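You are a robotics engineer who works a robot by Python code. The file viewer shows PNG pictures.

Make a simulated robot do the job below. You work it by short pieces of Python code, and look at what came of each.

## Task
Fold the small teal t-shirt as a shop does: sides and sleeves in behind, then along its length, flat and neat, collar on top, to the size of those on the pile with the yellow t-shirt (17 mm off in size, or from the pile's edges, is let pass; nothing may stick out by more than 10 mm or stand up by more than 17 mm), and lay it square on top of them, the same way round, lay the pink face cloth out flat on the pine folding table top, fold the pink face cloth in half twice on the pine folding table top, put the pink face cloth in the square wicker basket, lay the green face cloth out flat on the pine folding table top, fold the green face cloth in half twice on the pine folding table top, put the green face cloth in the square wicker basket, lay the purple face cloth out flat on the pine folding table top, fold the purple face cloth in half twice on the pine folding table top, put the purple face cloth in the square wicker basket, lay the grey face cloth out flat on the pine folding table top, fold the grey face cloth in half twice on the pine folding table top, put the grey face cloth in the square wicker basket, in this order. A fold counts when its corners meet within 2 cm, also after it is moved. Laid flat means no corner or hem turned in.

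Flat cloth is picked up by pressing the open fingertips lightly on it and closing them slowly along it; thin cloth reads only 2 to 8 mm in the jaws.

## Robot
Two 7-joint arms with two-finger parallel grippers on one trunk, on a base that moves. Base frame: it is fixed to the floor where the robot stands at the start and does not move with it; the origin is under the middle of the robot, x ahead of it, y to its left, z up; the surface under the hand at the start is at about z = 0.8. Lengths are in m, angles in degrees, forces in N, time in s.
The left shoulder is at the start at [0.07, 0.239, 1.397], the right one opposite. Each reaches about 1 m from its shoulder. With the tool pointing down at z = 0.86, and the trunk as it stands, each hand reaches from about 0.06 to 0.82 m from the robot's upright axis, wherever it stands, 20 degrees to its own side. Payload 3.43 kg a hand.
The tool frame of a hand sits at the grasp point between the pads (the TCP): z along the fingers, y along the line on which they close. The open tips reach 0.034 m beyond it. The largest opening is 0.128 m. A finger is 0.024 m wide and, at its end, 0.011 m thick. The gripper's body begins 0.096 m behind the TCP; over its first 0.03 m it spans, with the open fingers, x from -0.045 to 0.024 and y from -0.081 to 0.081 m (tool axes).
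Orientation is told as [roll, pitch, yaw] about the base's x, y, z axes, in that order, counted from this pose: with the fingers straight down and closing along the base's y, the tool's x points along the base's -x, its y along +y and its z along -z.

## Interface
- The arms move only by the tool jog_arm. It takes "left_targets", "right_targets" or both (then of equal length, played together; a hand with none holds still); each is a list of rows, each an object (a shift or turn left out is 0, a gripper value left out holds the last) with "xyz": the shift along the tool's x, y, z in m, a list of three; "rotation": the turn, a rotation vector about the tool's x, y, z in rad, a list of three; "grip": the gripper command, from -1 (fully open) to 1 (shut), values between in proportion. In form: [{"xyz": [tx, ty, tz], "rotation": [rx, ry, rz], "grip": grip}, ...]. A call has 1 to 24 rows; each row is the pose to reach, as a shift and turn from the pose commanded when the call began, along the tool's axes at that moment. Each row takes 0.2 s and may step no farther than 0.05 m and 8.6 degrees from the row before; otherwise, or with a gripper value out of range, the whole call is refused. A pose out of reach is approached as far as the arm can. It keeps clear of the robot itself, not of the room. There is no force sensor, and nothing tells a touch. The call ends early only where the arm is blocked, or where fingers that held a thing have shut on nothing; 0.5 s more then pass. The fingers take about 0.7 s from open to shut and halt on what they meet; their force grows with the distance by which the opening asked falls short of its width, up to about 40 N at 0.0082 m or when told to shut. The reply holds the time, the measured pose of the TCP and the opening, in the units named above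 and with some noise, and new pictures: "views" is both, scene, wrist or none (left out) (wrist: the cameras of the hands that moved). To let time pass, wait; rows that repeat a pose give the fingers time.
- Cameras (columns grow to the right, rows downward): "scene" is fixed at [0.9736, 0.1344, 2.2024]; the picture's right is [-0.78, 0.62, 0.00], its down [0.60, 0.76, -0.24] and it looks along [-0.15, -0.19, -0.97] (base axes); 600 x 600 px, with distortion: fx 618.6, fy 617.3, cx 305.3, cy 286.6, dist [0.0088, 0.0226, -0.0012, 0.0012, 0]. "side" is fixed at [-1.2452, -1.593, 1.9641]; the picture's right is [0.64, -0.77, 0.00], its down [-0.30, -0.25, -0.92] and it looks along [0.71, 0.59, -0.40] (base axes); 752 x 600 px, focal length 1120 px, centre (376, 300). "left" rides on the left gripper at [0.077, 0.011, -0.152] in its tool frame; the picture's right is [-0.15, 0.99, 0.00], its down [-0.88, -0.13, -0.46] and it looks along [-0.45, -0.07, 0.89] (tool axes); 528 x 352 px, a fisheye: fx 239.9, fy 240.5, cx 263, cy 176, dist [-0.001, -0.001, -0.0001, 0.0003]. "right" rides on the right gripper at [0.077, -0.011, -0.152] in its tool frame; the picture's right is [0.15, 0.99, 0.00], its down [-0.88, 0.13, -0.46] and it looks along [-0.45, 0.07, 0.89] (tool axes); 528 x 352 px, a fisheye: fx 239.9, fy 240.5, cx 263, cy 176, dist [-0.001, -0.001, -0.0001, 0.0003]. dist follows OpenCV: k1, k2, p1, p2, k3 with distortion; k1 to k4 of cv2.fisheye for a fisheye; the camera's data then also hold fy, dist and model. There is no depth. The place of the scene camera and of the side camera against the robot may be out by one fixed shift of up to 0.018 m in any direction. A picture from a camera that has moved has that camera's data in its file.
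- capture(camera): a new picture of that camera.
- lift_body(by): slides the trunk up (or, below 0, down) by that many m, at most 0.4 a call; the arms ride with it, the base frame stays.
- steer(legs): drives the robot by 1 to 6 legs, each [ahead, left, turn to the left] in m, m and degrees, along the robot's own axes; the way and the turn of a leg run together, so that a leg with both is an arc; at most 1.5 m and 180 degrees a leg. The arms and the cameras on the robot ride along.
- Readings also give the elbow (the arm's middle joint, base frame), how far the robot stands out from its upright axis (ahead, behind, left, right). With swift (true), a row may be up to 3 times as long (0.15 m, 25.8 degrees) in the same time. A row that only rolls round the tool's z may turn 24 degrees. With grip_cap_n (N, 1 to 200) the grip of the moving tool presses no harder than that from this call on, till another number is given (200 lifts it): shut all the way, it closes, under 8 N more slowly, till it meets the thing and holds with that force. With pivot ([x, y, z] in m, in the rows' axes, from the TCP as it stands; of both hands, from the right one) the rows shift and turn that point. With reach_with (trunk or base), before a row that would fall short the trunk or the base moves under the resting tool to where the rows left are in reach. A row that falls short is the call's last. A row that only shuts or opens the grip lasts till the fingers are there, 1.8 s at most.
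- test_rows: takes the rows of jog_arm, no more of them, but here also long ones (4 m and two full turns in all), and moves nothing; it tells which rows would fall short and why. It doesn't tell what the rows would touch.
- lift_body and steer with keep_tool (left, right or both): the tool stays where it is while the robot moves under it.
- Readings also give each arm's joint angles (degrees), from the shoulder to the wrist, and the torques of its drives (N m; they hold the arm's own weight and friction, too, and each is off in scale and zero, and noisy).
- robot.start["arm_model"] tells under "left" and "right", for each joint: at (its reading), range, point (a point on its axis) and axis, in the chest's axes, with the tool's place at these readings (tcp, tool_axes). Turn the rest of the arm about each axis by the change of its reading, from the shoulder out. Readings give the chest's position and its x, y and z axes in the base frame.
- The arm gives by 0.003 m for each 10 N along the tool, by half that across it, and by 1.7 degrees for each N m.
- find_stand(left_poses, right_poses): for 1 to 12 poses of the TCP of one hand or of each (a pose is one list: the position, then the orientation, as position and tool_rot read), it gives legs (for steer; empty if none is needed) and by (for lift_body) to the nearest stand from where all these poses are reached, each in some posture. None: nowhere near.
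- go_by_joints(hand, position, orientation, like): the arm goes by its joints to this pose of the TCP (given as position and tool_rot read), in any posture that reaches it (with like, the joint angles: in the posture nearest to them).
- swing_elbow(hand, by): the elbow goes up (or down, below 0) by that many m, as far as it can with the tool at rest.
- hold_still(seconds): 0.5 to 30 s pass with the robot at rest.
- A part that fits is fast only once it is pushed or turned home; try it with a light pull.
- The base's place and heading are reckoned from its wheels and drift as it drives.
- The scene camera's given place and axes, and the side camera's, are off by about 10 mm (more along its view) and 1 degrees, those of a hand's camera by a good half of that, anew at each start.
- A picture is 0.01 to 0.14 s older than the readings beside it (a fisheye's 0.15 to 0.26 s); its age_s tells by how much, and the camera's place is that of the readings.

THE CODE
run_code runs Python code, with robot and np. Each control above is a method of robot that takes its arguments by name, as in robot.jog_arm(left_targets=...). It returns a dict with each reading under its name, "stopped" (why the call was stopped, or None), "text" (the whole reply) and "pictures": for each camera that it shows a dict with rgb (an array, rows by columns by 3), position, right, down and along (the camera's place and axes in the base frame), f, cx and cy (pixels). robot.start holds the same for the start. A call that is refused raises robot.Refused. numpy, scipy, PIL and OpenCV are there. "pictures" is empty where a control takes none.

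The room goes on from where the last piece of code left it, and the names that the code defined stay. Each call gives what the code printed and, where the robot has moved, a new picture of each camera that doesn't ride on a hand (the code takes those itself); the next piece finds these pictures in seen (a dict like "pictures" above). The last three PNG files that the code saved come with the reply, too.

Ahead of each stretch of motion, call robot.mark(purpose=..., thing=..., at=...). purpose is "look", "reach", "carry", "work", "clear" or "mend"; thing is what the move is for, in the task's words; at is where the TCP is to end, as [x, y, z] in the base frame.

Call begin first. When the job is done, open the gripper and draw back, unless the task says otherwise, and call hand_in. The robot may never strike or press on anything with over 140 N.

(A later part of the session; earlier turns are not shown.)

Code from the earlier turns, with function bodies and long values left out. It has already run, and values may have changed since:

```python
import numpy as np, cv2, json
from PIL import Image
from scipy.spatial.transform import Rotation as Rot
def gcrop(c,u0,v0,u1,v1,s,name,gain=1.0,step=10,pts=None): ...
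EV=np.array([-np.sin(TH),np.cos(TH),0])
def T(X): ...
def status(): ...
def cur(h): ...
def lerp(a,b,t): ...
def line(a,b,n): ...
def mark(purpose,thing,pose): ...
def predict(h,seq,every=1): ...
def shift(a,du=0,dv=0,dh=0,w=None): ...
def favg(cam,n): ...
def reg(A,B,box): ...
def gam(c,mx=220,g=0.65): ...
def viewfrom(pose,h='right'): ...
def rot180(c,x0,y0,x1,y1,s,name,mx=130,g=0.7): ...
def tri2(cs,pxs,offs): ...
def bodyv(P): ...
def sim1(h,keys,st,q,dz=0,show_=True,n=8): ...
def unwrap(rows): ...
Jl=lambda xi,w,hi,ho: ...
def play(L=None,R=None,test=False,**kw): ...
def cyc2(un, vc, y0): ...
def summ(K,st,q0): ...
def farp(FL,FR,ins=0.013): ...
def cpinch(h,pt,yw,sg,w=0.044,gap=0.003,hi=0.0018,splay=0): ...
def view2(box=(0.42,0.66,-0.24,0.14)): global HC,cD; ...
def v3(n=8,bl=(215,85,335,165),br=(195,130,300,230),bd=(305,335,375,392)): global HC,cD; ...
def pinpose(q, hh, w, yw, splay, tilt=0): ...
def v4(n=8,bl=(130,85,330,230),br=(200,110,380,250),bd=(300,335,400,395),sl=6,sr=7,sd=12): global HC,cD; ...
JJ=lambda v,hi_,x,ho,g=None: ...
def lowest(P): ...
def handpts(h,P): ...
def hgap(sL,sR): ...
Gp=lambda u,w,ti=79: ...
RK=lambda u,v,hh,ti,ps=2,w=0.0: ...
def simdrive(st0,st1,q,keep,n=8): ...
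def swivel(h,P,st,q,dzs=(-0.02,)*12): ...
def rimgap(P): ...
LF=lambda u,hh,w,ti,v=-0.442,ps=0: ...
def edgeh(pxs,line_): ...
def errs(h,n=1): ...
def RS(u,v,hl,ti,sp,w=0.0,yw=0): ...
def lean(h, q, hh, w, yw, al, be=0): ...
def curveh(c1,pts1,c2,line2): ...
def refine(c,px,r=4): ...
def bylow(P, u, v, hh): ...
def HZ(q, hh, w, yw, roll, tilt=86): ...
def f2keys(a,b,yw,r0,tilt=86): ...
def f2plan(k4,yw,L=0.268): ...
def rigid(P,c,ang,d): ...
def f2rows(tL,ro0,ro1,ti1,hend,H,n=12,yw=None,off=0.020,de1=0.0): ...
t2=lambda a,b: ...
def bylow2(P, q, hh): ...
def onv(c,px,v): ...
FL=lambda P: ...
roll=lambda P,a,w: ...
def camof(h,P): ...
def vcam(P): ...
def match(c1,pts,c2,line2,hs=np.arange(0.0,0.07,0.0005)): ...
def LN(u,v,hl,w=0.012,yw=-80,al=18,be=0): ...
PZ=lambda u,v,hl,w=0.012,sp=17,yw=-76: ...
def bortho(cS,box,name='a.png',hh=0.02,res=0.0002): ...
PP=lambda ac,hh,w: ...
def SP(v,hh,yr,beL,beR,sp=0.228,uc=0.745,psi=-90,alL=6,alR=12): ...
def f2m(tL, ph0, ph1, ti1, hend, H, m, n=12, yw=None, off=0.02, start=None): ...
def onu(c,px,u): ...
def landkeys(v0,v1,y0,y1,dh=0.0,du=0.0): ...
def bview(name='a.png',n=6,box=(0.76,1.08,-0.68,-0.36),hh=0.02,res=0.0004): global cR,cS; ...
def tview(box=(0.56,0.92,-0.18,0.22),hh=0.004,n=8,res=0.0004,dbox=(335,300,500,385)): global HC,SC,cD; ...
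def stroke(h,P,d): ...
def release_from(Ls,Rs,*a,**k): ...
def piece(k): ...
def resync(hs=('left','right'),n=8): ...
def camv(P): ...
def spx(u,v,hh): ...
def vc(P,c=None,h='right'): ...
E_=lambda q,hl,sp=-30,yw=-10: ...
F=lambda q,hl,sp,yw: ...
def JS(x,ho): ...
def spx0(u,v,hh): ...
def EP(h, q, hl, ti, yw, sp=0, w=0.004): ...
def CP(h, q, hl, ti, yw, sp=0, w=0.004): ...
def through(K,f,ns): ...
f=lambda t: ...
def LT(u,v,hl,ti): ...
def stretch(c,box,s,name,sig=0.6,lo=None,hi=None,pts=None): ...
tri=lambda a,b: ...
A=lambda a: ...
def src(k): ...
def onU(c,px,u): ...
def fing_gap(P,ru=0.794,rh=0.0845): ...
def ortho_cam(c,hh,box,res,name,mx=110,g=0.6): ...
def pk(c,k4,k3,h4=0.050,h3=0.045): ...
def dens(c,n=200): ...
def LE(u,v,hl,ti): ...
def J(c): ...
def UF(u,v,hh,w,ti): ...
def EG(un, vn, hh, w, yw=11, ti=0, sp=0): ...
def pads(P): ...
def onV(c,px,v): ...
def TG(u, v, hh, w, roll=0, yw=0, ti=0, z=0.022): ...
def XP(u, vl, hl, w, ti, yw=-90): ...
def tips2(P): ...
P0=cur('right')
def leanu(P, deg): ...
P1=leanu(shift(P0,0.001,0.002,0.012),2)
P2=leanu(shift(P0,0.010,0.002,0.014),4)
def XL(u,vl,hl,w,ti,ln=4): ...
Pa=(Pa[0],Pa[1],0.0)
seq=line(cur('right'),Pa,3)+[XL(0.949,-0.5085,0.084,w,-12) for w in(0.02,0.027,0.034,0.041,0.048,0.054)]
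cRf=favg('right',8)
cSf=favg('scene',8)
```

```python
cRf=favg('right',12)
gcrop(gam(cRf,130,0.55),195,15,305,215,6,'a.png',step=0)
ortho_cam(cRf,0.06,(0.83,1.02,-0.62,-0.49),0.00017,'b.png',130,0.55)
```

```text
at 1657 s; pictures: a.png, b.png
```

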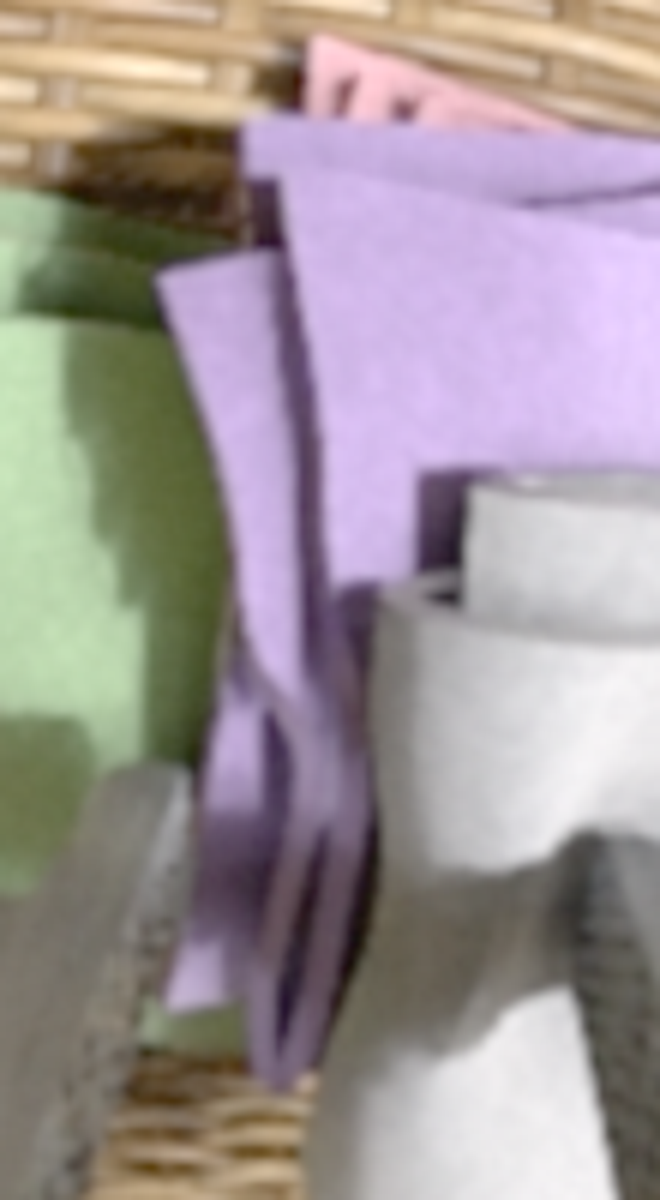

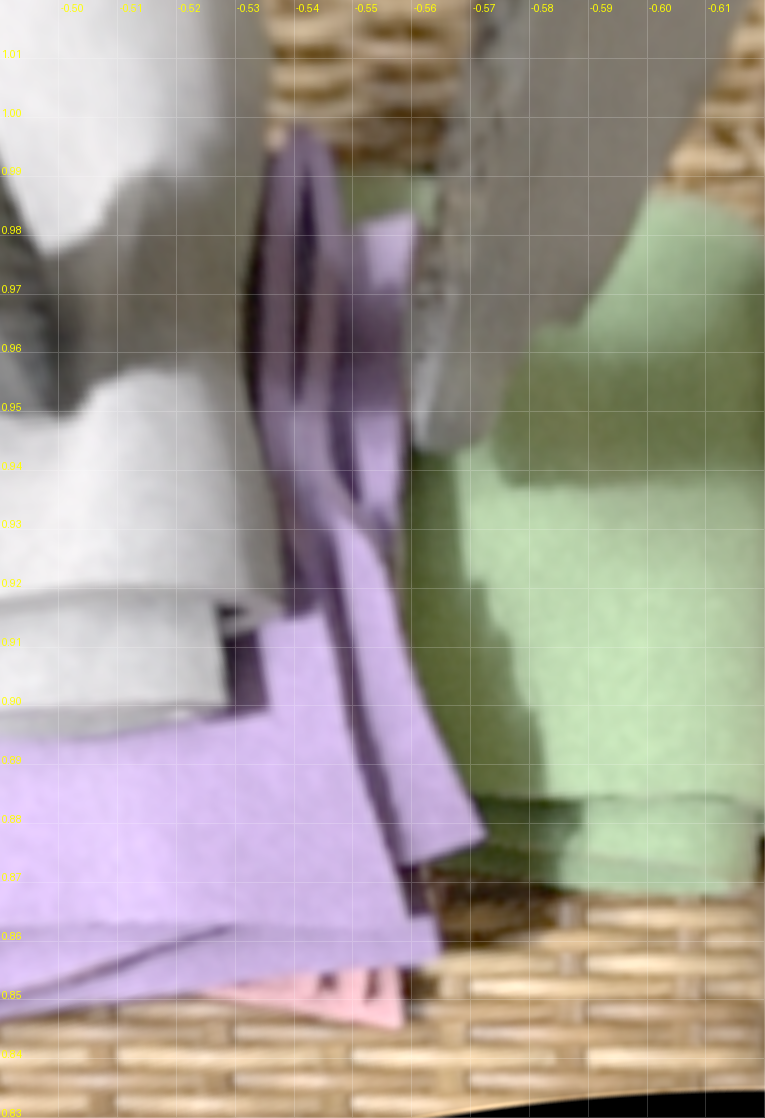

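```python
P0=cur('right');P1=XL(0.946,-0.5075,0.108,0.054,-4)
seq=[lerp(P0,shift(P0,0,0,0.010),1.0)]+line(shift(P0,0,0,0.010),P1,3)
for P in seq: print(tips2(P))
predict('right',seq)
mark('mend','grey face cloth',P1)
r=play(R=seq);status()
cRg=favg('right',10);Image.fromarray(gam(cRg,200,0.7)['rgb']).resize((1056,704),Image.BICUBIC).save('h.png')
ortho_cam(cRg,0.06,(0.83,1.02,-0.62,-0.40),0.0002,'a.png',140,0.6)
cSg=favg('scene',8);bortho(cSg,(0.80,1.04,-0.64,-0.38),'b.png',0.06,0.0003);print(T(cRg['position']))
```

```text
[[0.949, -0.5085, 0.094], [0.9498, -0.5613, 0.0828]]
[[0.948, -0.5081, 0.0986], [0.9486, -0.5614, 0.0899]]
[[0.947, -0.5078, 0.1033], [0.9474, -0.5614, 0.097]]
[[0.946, -0.5075, 0.108], [0.9462, -0.5614, 0.1042]]
right elbow v range -0.46 -0.44 h min 0.37 end [ 0.61 -0.44  0.37] q [50, 23, 3, 43, 17, -93, -17] res 0.0001
left tcp [0.7434 0.1899 0.132 ] err [ 0.5 -1.1 -0.2] ori [-70.4   9.1 -13.6] w 0.0458 elbow [0.57 0.46 0.44] q [63, 42, -94, 115, 46, -85, 9]
right tcp [ 0.9431 -0.5375  0.1392] err [-0.6 -0.7 -0.8] ori [-0.2  4.4 -3.8] w 0.0536 elbow [ 0.6  -0.45  0.37] q [49, 23, 3, 46, 18, -95, -17]
t 1659.3 stopped None chest z 1.396
[ 0.85832299 -0.55707279  0.2731492 ]
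at 1659 s; pictures: scene, side, h.png, a.png, b.png
```

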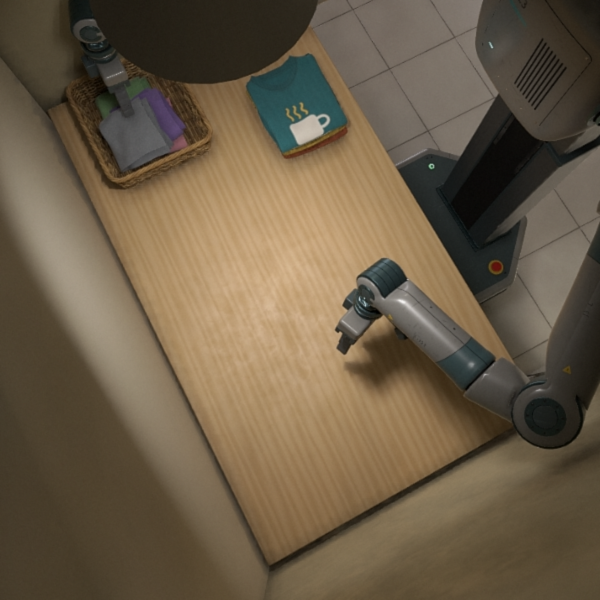

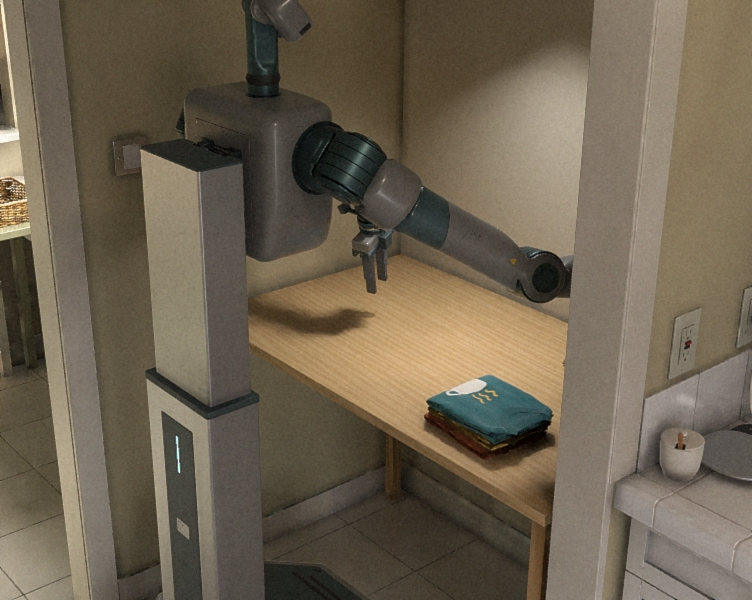

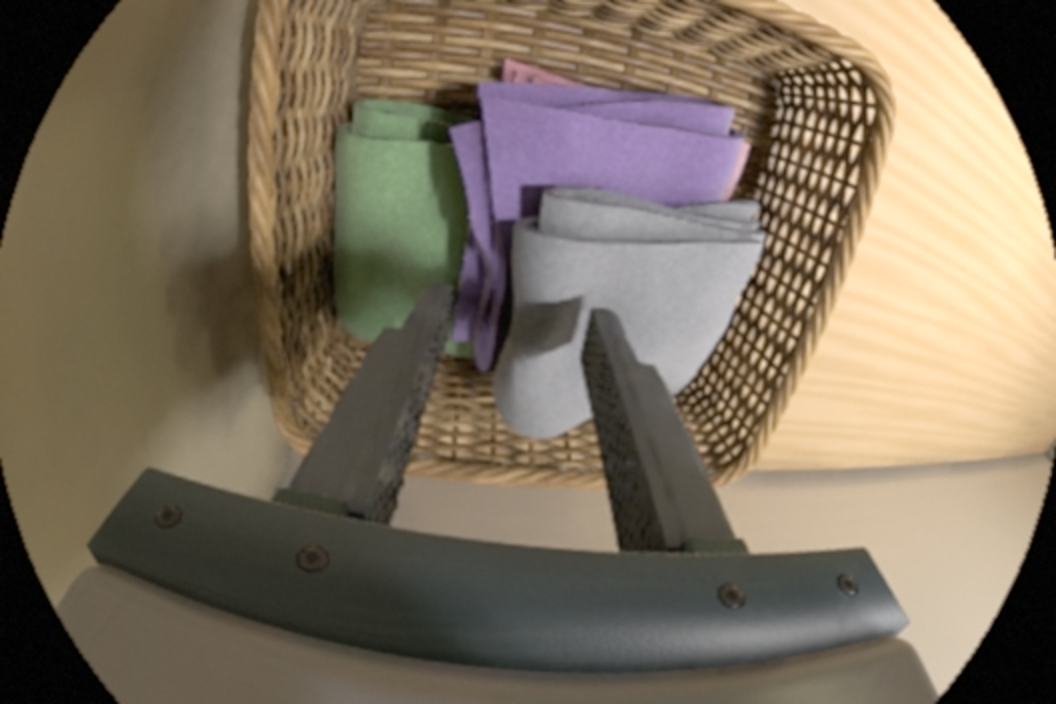

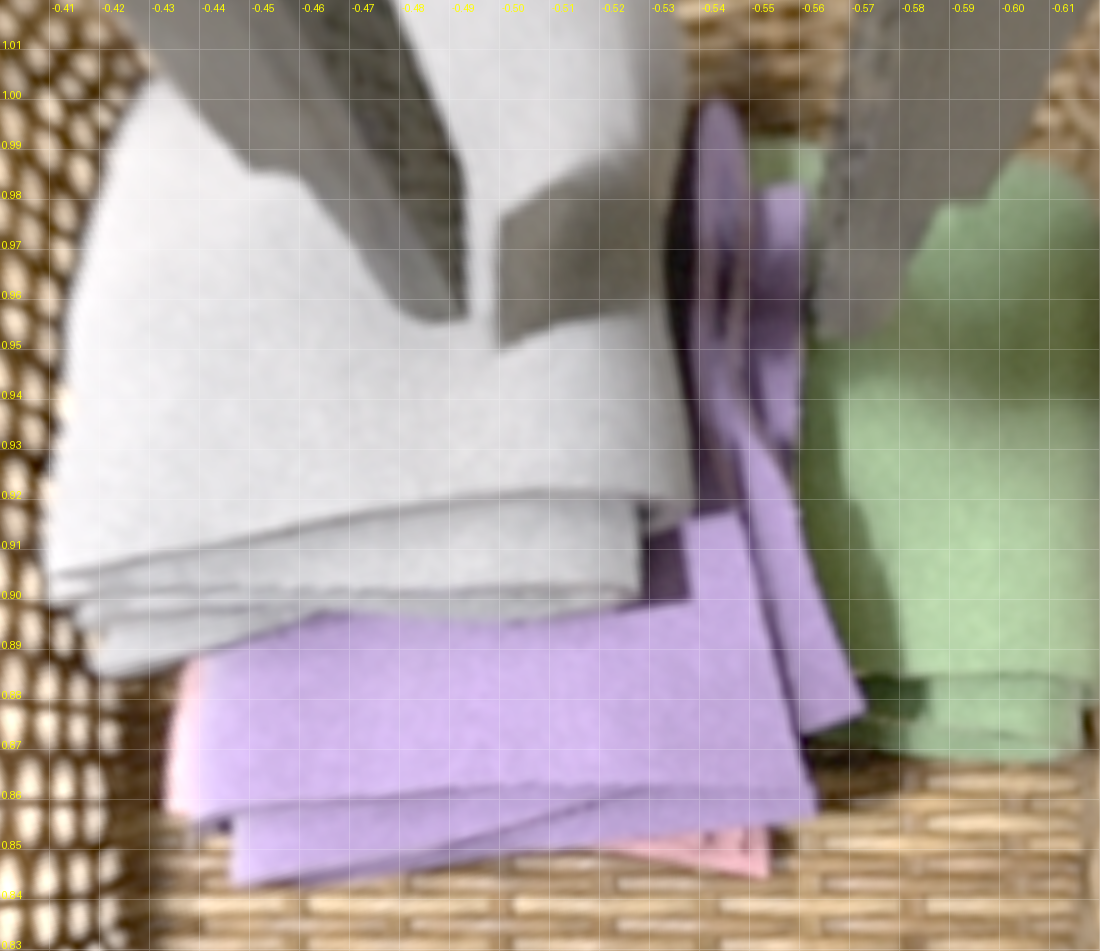

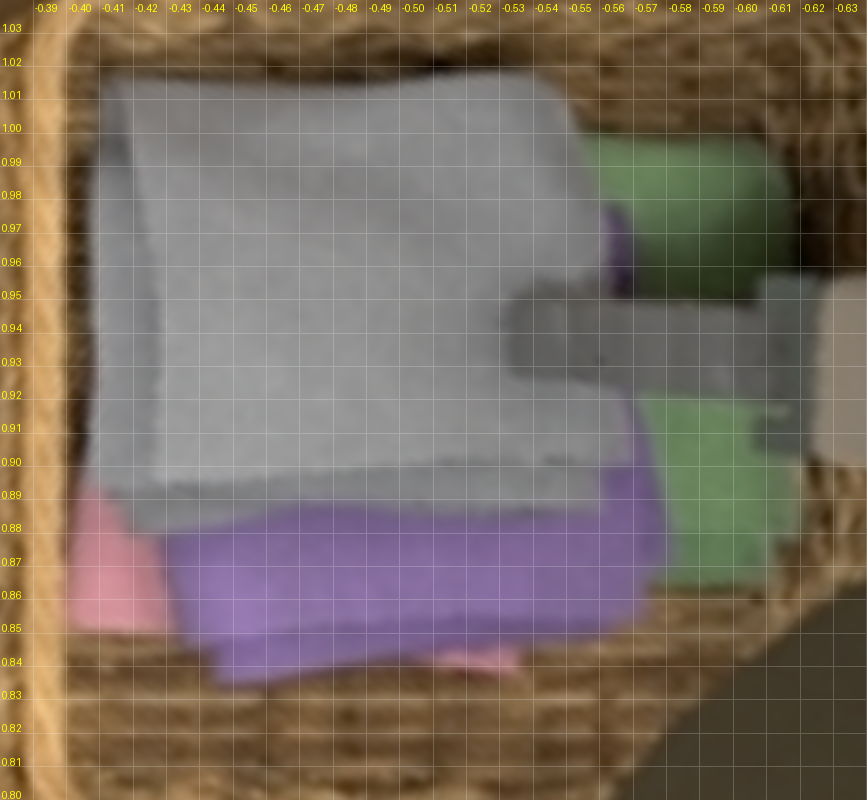

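```python
Pq=lambda w,h=0.083,ti=2:XL(0.947,-0.503,h,w,ti)
seq=line(cur('right'),Pq(0.052),4)+[Pq(0.045),Pq(0.038),Pq(0.032)]
for P in seq: print(tips2(P))
predict('right',seq)
mark('mend','grey face cloth',Pq(0.012))
r=play(R=seq);status()
cRh=favg('right',8);Image.fromarray(gam(cRh,200,0.7)['rgb']).resize((1056,704),Image.BICUBIC).save('h.png')
gcrop(gam(cRh,130,0.55),195,15,345,235,5,'a.png',step=0)
```

```text
[[0.9462, -0.5063, 0.1017], [0.9464, -0.5598, 0.0994]]
[[0.9465, -0.5052, 0.0954], [0.9465, -0.5582, 0.0945]]
[[0.9467, -0.5041, 0.0892], [0.9467, -0.5566, 0.0897]]
[[0.947, -0.503, 0.083], [0.9468, -0.555, 0.0848]]
[[0.947, -0.503, 0.083], [0.9468, -0.548, 0.0846]]
[[0.947, -0.503, 0.083], [0.947, -0.541, 0.0843]]
[[0.947, -0.503, 0.083], [0.947, -0.535, 0.0841]]
right elbow v range -0.44 -0.43 h min 0.35 end [ 0.6  -0.43  0.35] q [47, 20, 0, 47, 13, -91, -13] res 0.0002
left tcp [0.7433 0.19   0.132 ] err [ 0.5 -1.  -0.2] ori [-70.4   9.1 -13.6] w 0.0458 elbow [0.58 0.46 0.44] q [63, 42, -94, 115, 46, -85, 9]
right tcp [ 0.9445 -0.5176  0.1175] err [-0.2  0.2  0. ] ori [-0.  -2.1 -3.9] w 0.0316 elbow [ 0.6  -0.43  0.35] q [46, 20, 0, 49, 13, -93, -13]
t 1661.1 stopped None chest z 1.396
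at 1662 s; pictures: scene, side, h.png, a.png
```

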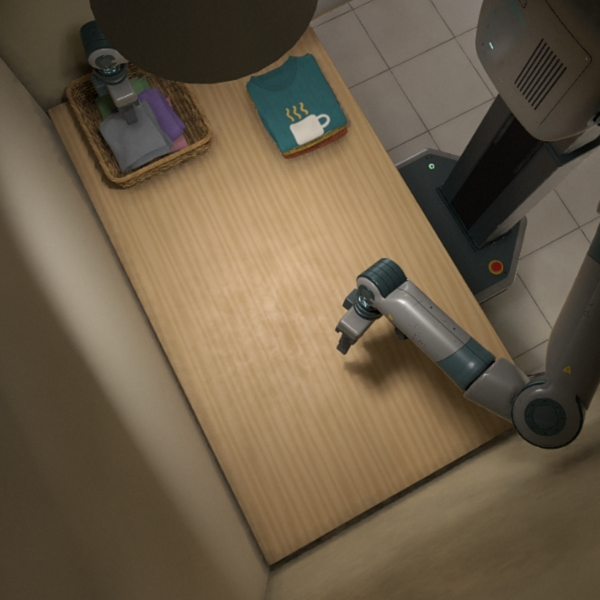

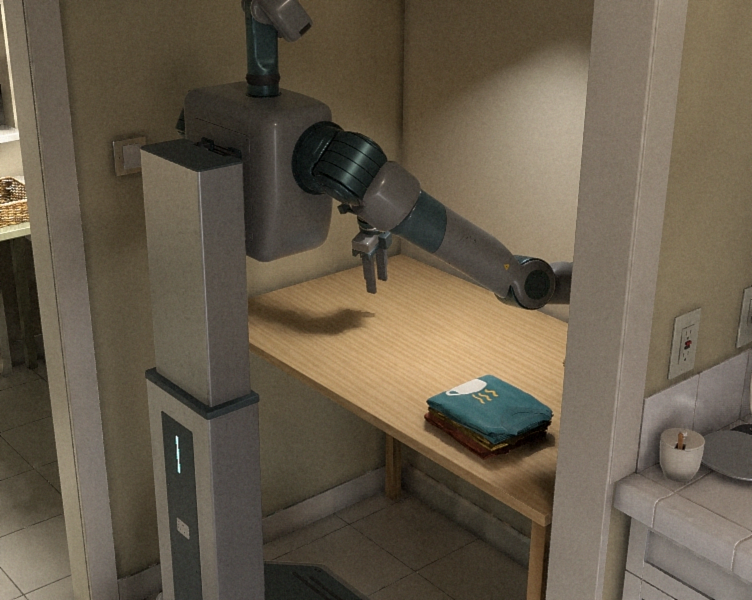

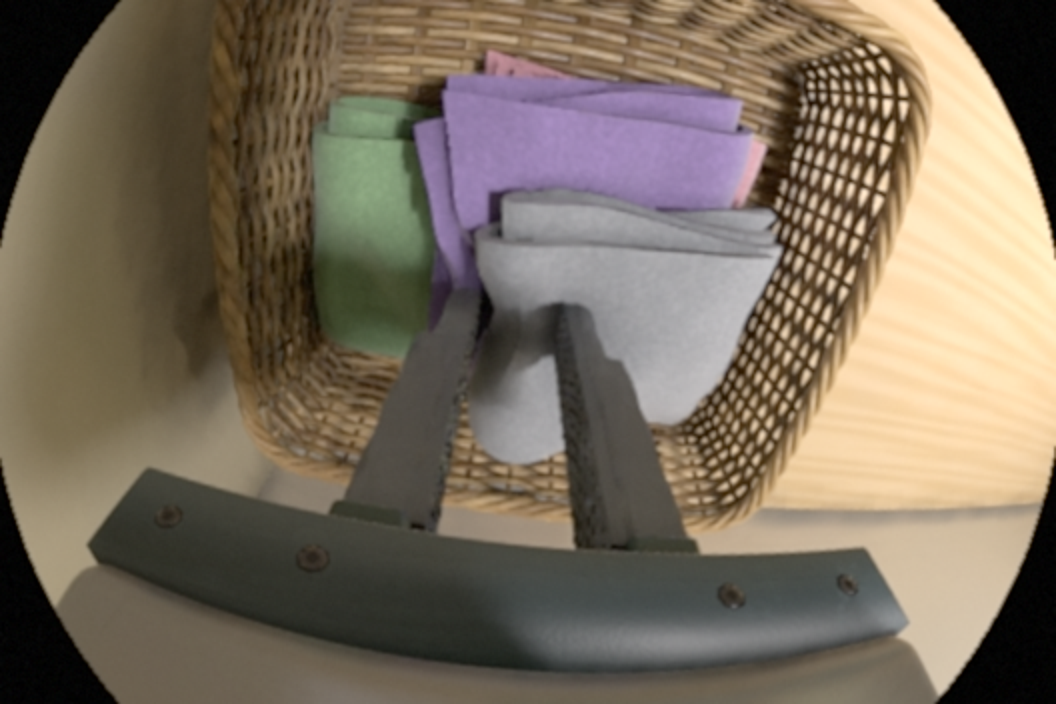

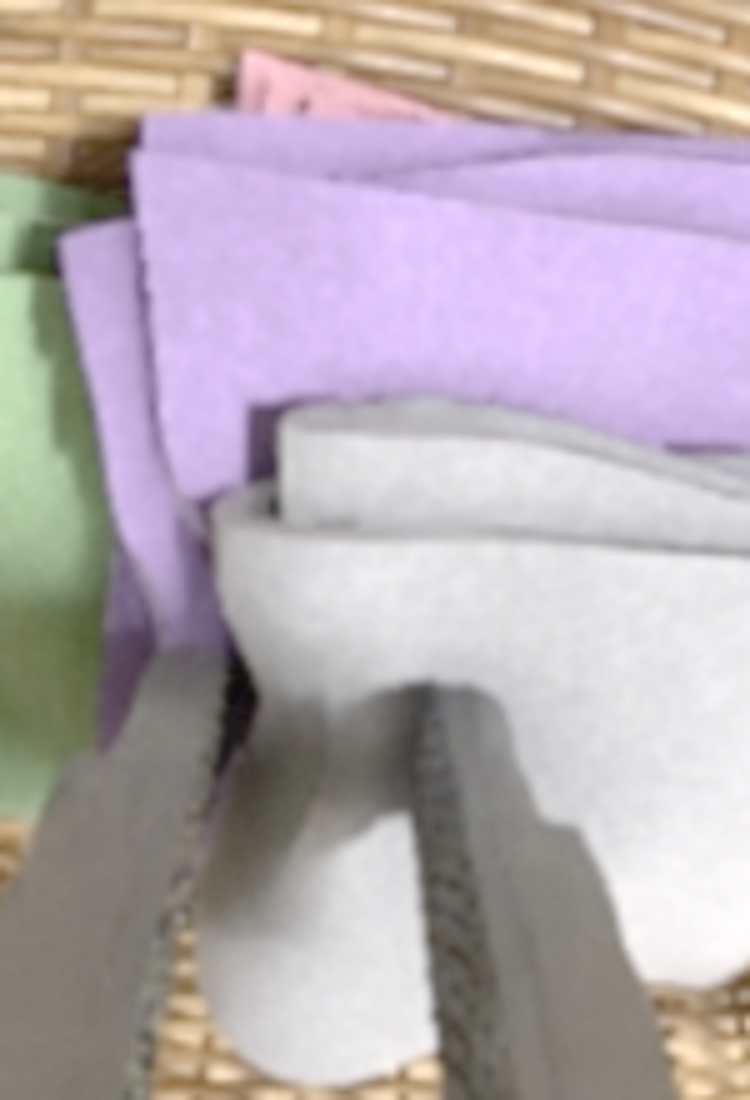

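```python
cRh=favg('right',20)
gcrop(gam(cRh,70,0.5),210,110,280,200,12,'a.png',step=0)
ortho_cam(cRh,0.07,(0.88,1.0,-0.59,-0.49),0.00015,'b.png',110,0.5)
ortho_cam(cRg,0.07,(0.88,1.0,-0.59,-0.49),0.00015,'c.png',110,0.5)
f=cRh['f32']
for y in(146,150,154,158,162,166,170,176): print(y,[tuple(f[y,x].round().astype(int)) for x in range(237,248,1)])
```

```text
146 [(np.int64(23), np.int64(20), np.int64(23)), (np.int64(22), np.int64(19), np.int64(22)), (np.int64(18), np.int64(15), np.int64(18)), (np.int64(10), np.int64(8), np.int64(11)), (np.int64(5), np.int64(3), np.int64(5)), (np.int64(5), np.int64(4), np.int64(5)), (np.int64(17), np.int64(16), np.int64(16)), (np.int64(36), np.int64(34), np.int64(34)), (np.int64(51), np.int64(50), np.int64(49)), (np.int64(56), np.int64(55), np.int64(54)), (np.int64(57), np.int64(56), np.int64(55))]
150 [(np.int64(26), np.int64(23), np.int64(23)), (np.int64(24), np.int64(22), np.int64(22)), (np.int64(20), np.int64(18), np.int64(17)), (np.int64(12), np.int64(11), np.int64(10)), (np.int64(4), np.int64(3), np.int64(3)), (np.int64(1), np.int64(1), np.int64(1)), (np.int64(1), np.int64(1), np.int64(1)), (np.int64(3), np.int64(2), np.int64(2)), (np.int64(17), np.int64(16), np.int64(15)), (np.int64(35), np.int64(33), np.int64(33)), (np.int64(44), np.int64(42), np.int64(42))]
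154 [(np.int64(28), np.int64(26), np.int64(25)), (np.int64(24), np.int64(22), np.int64(21)), (np.int64(15), np.int64(14), np.int64(13)), (np.int64(4), np.int64(3), np.int64(3)), (np.int64(1), np.int64(1), np.int64(1)), (np.int64(1), np.int64(1), np.int64(1)), (np.int64(1), np.int64(1), np.int64(1)), (np.int64(2), np.int64(1), np.int64(1)), (np.int64(2), np.int64(1), np.int64(1)), (np.int64(10), np.int64(8), np.int64(8)), (np.int64(25), np.int64(24), np.int64(23))]
158 [(np.int64(28), np.int64(26), np.int64(23)), (np.int64(18), np.int64(17), np.int64(15)), (np.int64(8), np.int64(6), np.int64(5)), (np.int64(3), np.int64(1), np.int64(1)), (np.int64(2), np.int64(1), np.int64(2)), (np.int64(2), np.int64(1), np.int64(2)), (np.int64(2), np.int64(1), np.int64(2)), (np.int64(3), np.int64(2), np.int64(2)), (np.int64(7), np.int64(6), np.int64(5)), (np.int64(19), np.int64(16), np.int64(16)), (np.int64(26), np.int64(23), np.int64(22))]
162 [(np.int64(27), np.int64(26), np.int64(23)), (np.int64(18), np.int64(17), np.int64(16)), (np.int64(8), np.int64(7), np.int64(7)), (np.int64(3), np.int64(2), np.int64(3)), (np.int64(3), np.int64(1), np.int64(2)), (np.int64(3), np.int64(2), np.int64(2)), (np.int64(4), np.int64(2), np.int64(3)), (np.int64(9), np.int64(7), np.int64(7)), (np.int64(17), np.int64(15), np.int64(14)), (np.int64(20), np.int64(18), np.int64(16)), (np.int64(21), np.int64(19), np.int64(17))]
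166 [(np.int64(20), np.int64(20), np.int64(18)), (np.int64(13), np.int64(12), np.int64(11)), (np.int64(5), np.int64(4), np.int64(4)), (np.int64(5), np.int64(4), np.int64(4)), (np.int64(12), np.int64(9), np.int64(10)), (np.int64(16), np.int64(14), np.int64(14)), (np.int64(15), np.int64(13), np.int64(12)), (np.int64(13), np.int64(11), np.int64(9)), (np.int64(13), np.int64(11), np.int64(10)), (np.int64(14), np.int64(12), np.int64(10)), (np.int64(14), np.int64(13), np.int64(10))]
170 [(np.int64(19), np.int64(16), np.int64(15)), (np.int64(12), np.int64(10), np.int64(10)), (np.int64(14), np.int64(11), np.int64(12)), (np.int64(17), np.int64(14), np.int64(15)), (np.int64(16), np.int64(13), np.int64(13)), (np.int64(13), np.int64(11), np.int64(10)), (np.int64(12), np.int64(10), np.int64(8)), (np.int64(12), np.int64(10), np.int64(7)), (np.int64(11), np.int64(10), np.int64(7)), (np.int64(12), np.int64(11), np.int64(8)), (np.int64(13), np.int64(12), np.int64(9))]
176 [(np.int64(19), np.int64(15), np.int64(16)), (np.int64(21), np.int64(17), np.int64(18)), (np.int64(22), np.int64(18), np.int64(18)), (np.int64(20), np.int64(17), np.int64(15)), (np.int64(17), np.int64(15), np.int64(11)), (np.int64(16), np.int64(14), np.int64(10)), (np.int64(15), np.int64(13), np.int64(10)), (np.int64(15), np.int64(14), np.int64(10)), (np.int64(16), np.int64(14), np.int64(10)), (np.int64(16), np.int64(14), np.int64(11)), (np.int64(17), np.int64(15), np.int64(12))]
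at 1662 s; pictures: a.png, b.png, c.png
```

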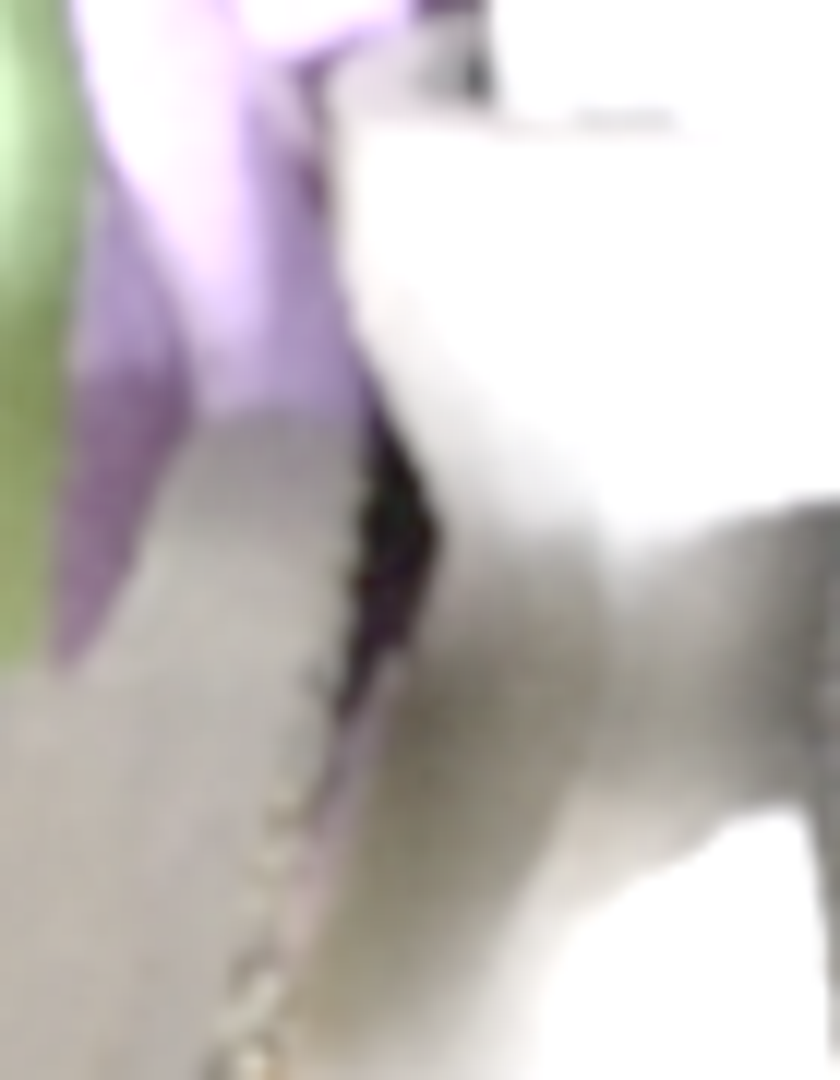

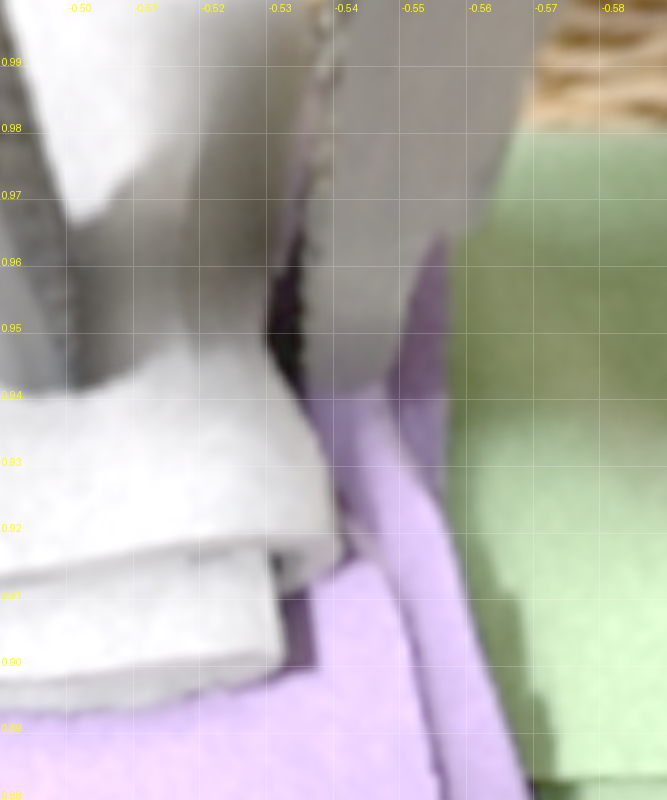

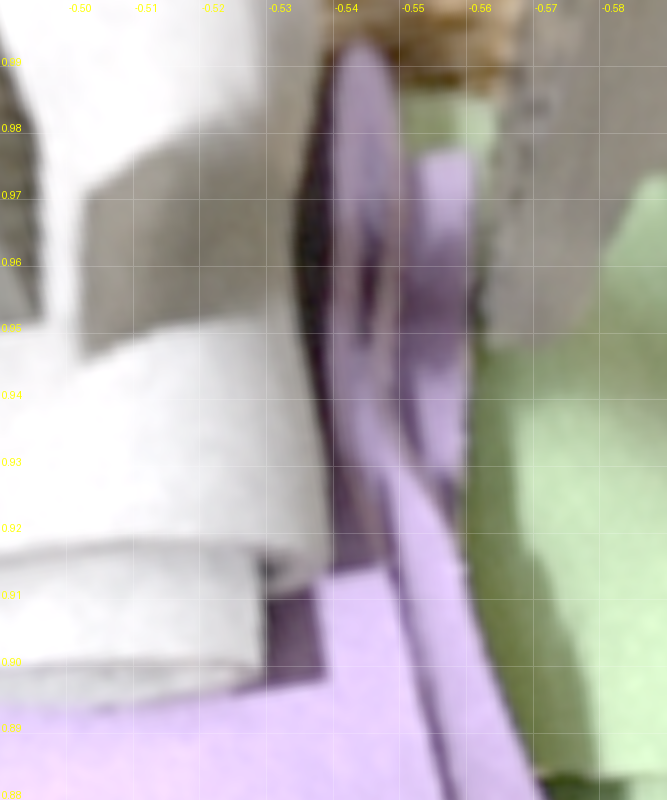

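```python
seq=[XL(0.947,-0.503,0.087,0.032,5),XL(0.947,-0.503,0.089,0.032,6),XL(0.947,-0.503,0.088,0.026,6)]
for P in seq: print(tips2(P))
r=play(R=seq);status()
cRi=favg('right',16)
gcrop(gam(cRi,110,0.5),195,80,325,235,7,'a.png',step=0)
ortho_cam(cRi,0.07,(0.88,1.0,-0.59,-0.49),0.00015,'b.png',110,0.5)
```

```text
[[0.947, -0.503, 0.087], [0.9468, -0.5349, 0.0898]]
[[0.947, -0.503, 0.089], [0.9468, -0.5348, 0.0923]]
[[0.947, -0.503, 0.088], [0.9468, -0.5289, 0.0907]]
left tcp [0.7434 0.19   0.132 ] err [ 0.6 -1.  -0.2] ori [-70.4   9.1 -13.6] w 0.0458 elbow [0.58 0.46 0.44] q [63, 42, -94, 115, 46, -85, 9]
right tcp [ 0.9445 -0.5128  0.1231] err [-0.  -0.4  0. ] ori [-0.  -5.9 -4. ] w 0.0258 elbow [ 0.59 -0.42  0.34] q [45, 20, -2, 53, 10, -94, -10]
t 1662.6 stopped None chest z 1.396
at 1663 s; pictures: scene, side, a.png, b.png
```

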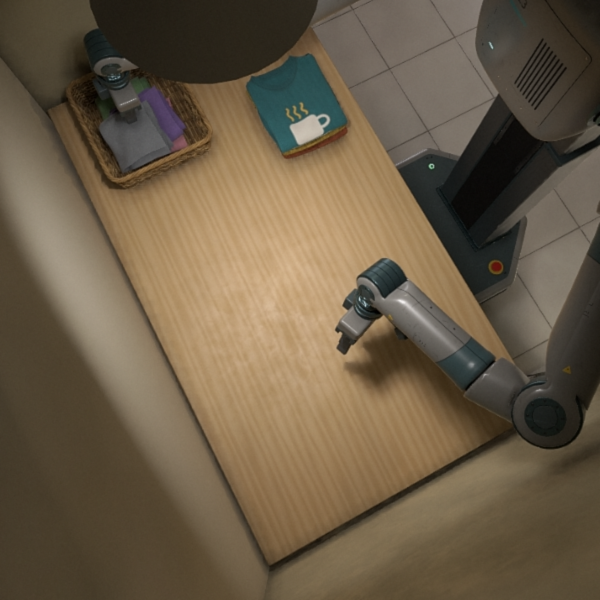

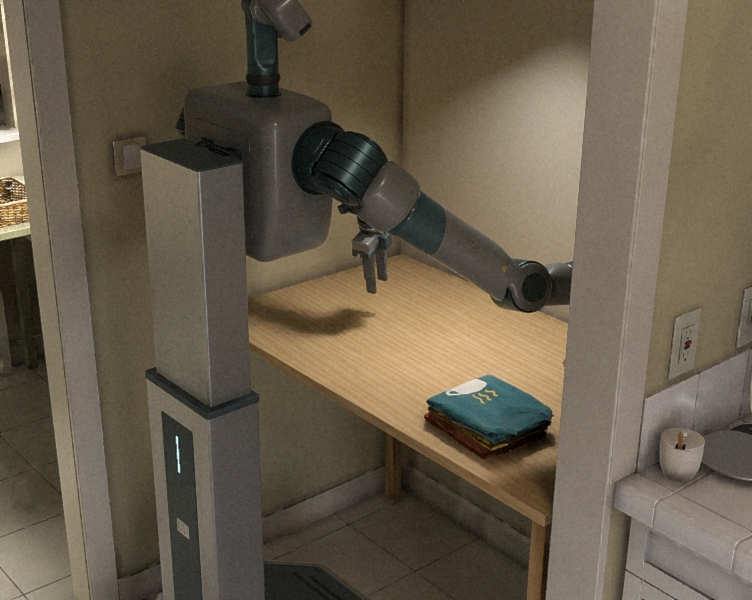

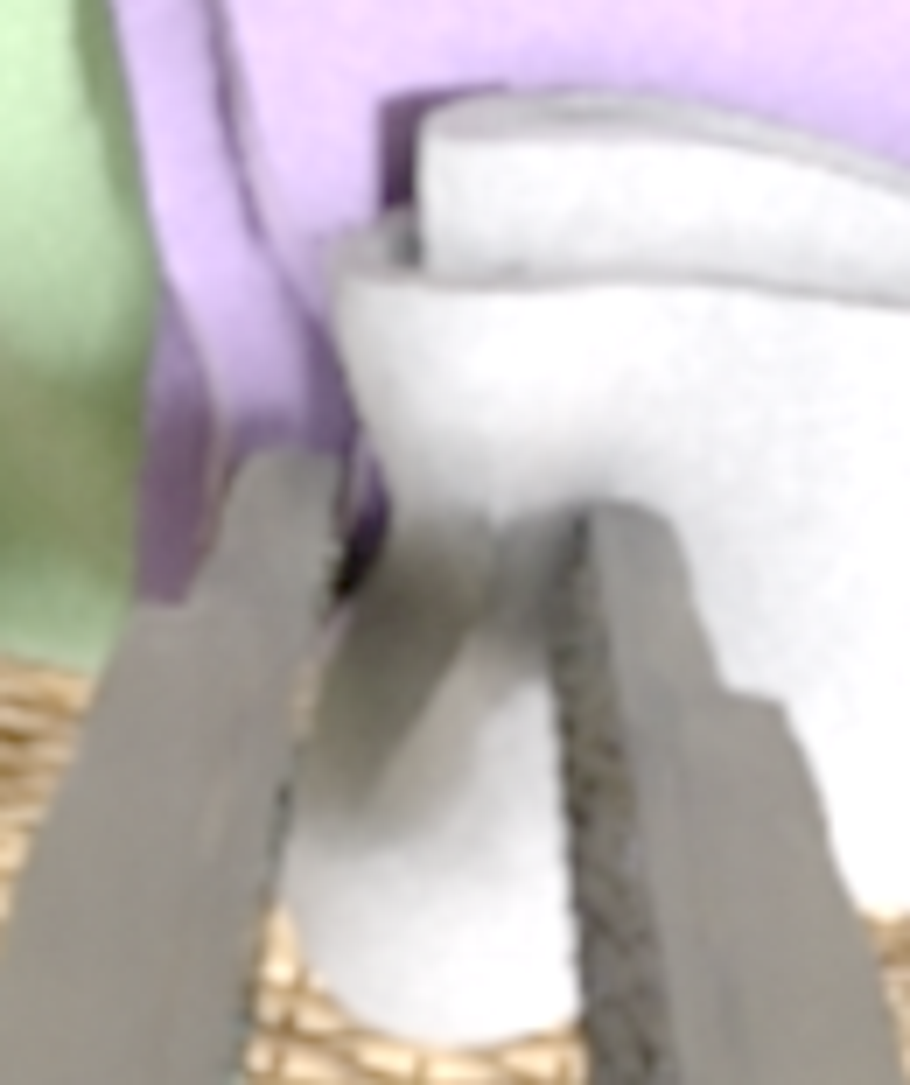

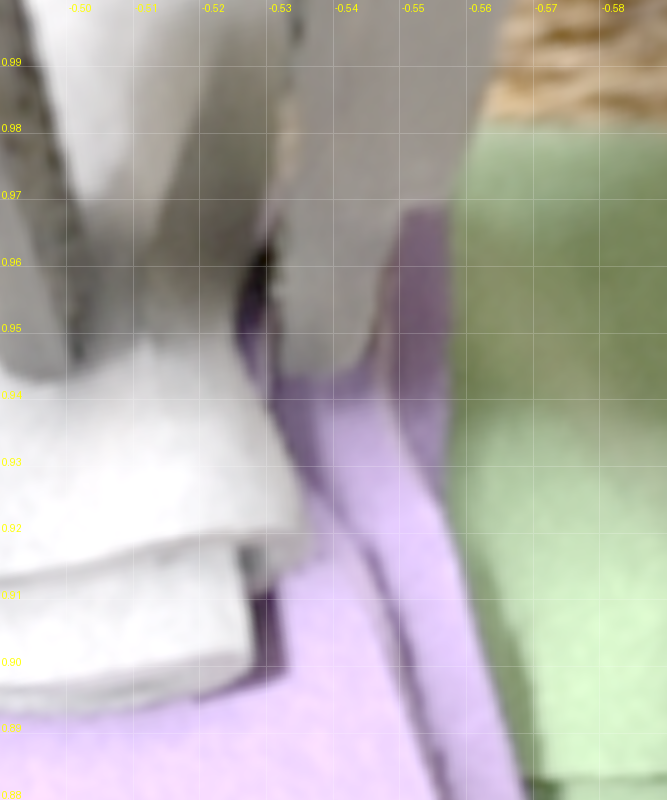

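```python
seq=[XL(0.947,-0.503,0.087,0.034,3),XL(0.947,-0.503,0.086,0.042,2),XL(0.947,-0.502,0.098,0.042,2),XL(0.947,-0.500,0.108,0.036,2),XL(0.947,-0.499,0.108,0.032,2)]
for P in seq: print(tips2(P))
r=play(R=seq);status()
cRj=favg('right',16)
gcrop(gam(cRj,110,0.5),195,80,325,235,7,'a.png',step=0)
ortho_cam(cRj,0.08,(0.88,1.0,-0.59,-0.49),0.00015,'b.png',110,0.5);print(T(cRj['position']))
```

```text
[[0.947, -0.503, 0.087], [0.9468, -0.537, 0.0888]]
[[0.947, -0.503, 0.086], [0.9468, -0.545, 0.0875]]
[[0.947, -0.502, 0.098], [0.9468, -0.544, 0.0995]]
[[0.947, -0.5, 0.108], [0.947, -0.536, 0.1093]]
[[0.947, -0.499, 0.108], [0.947, -0.531, 0.1091]]
left tcp [0.7434 0.19   0.1319] err [ 0.6 -1.  -0.3] ori [-70.4   9.1 -13.6] w 0.0458 elbow [0.58 0.46 0.44] q [63, 42, -94, 115, 46, -85, 9]
right tcp [ 0.9445 -0.5136  0.1423] err [-0.1  0.2 -0.2] ori [-0.  -2.1 -4.1] w 0.0319 elbow [ 0.6  -0.43  0.34] q [46, 21, 0, 54, 13, -97, -12]
t 1664.4 stopped None chest z 1.396
[ 0.85902798 -0.51731904  0.27682052]
at 1665 s; pictures: scene, side, a.png, b.png
```

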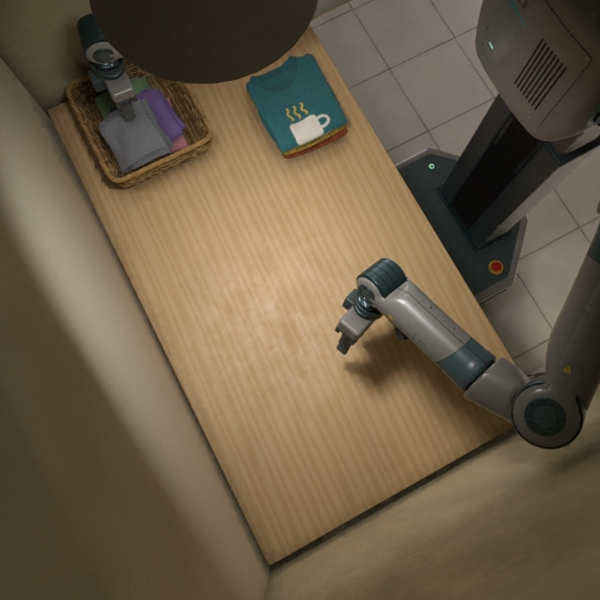

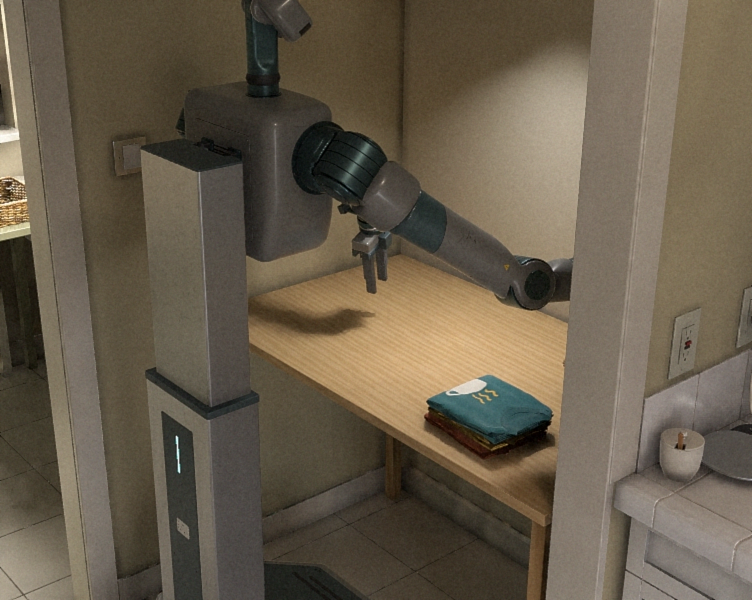

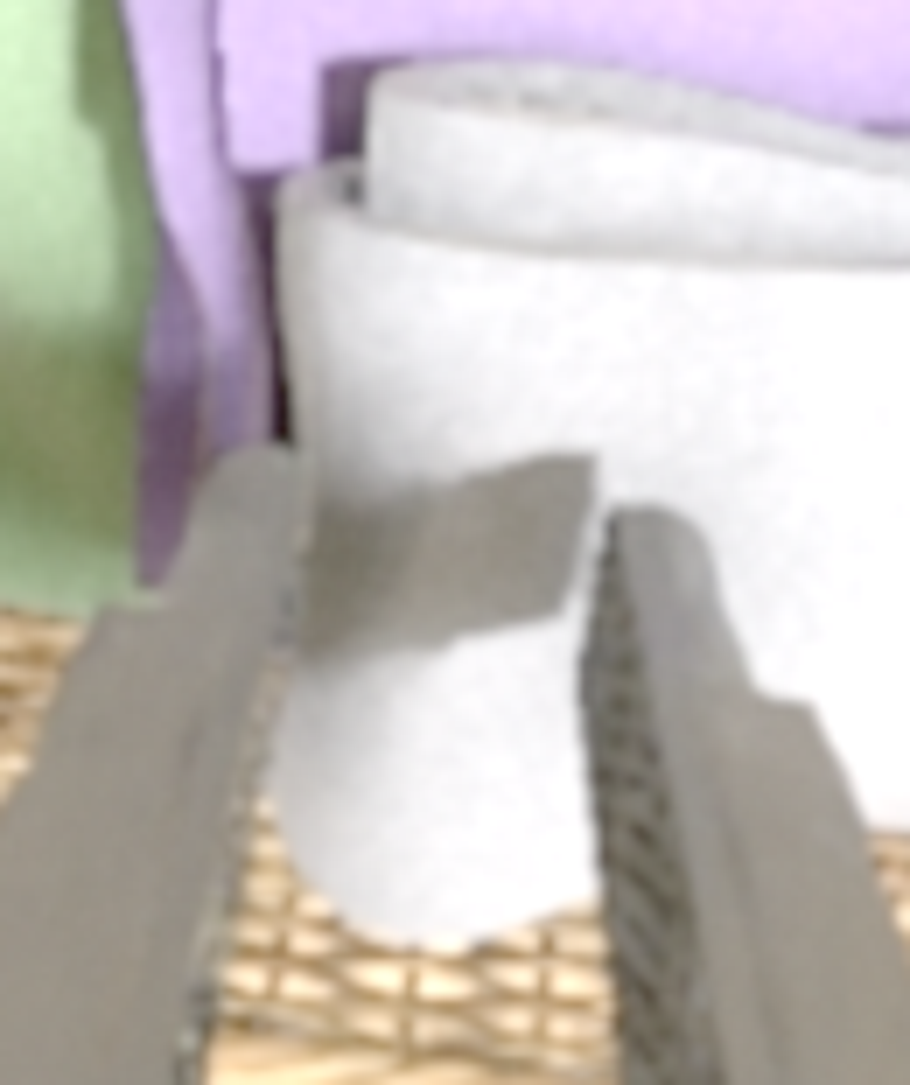

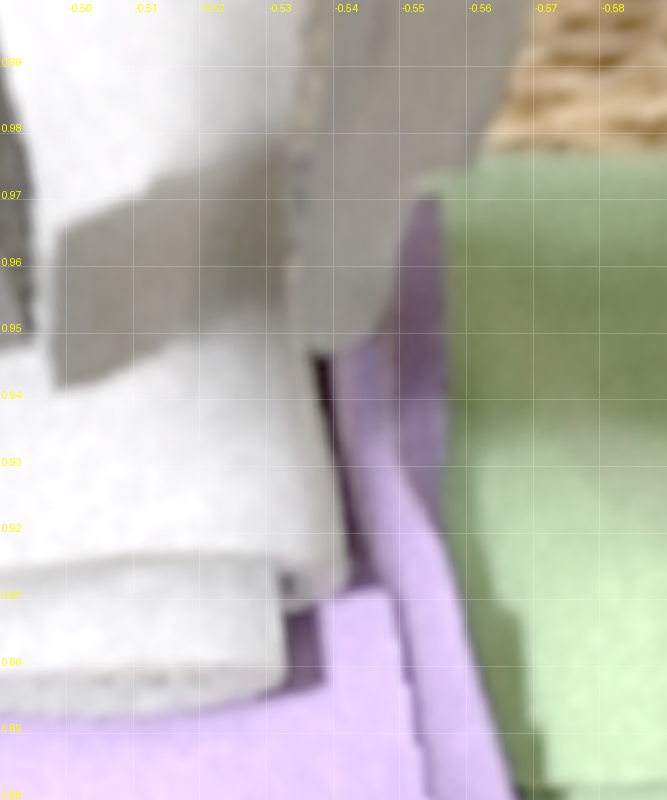

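```python
seq=[XL(0.947,-0.500,h,0.032,2) for h in(0.100,0.092,0.085,0.079)]
print(tips2(seq[-1]))
r=play(R=seq);status()
cRk=favg('right',16)
gcrop(gam(cRk,110,0.5),195,80,325,235,7,'a.png',step=0)
ortho_cam(cRk,0.075,(0.85,1.0,-0.59,-0.49),0.00015,'b.png',110,0.5);print(T(cRk['position']))
```

```text
[[0.947, -0.5, 0.079], [0.947, -0.532, 0.0801]]
left tcp [0.7433 0.19   0.132 ] err [ 0.5 -1.  -0.2] ori [-70.4   9.1 -13.6] w 0.0458 elbow [0.58 0.46 0.44] q [63, 42, -94, 115, 46, -85, 9]
right tcp [ 0.9444 -0.515   0.1142] err [-0.2 -0.2  0.7] ori [-0.  -2.2 -4. ] w 0.0319 elbow [ 0.59 -0.43  0.34] q [46, 20, 0, 49, 13, -92, -12]
t 1665.8 stopped None chest z 1.396
[ 0.85897484 -0.51875672  0.24911815]
at 1666 s; pictures: scene, side, a.png, b.png
```

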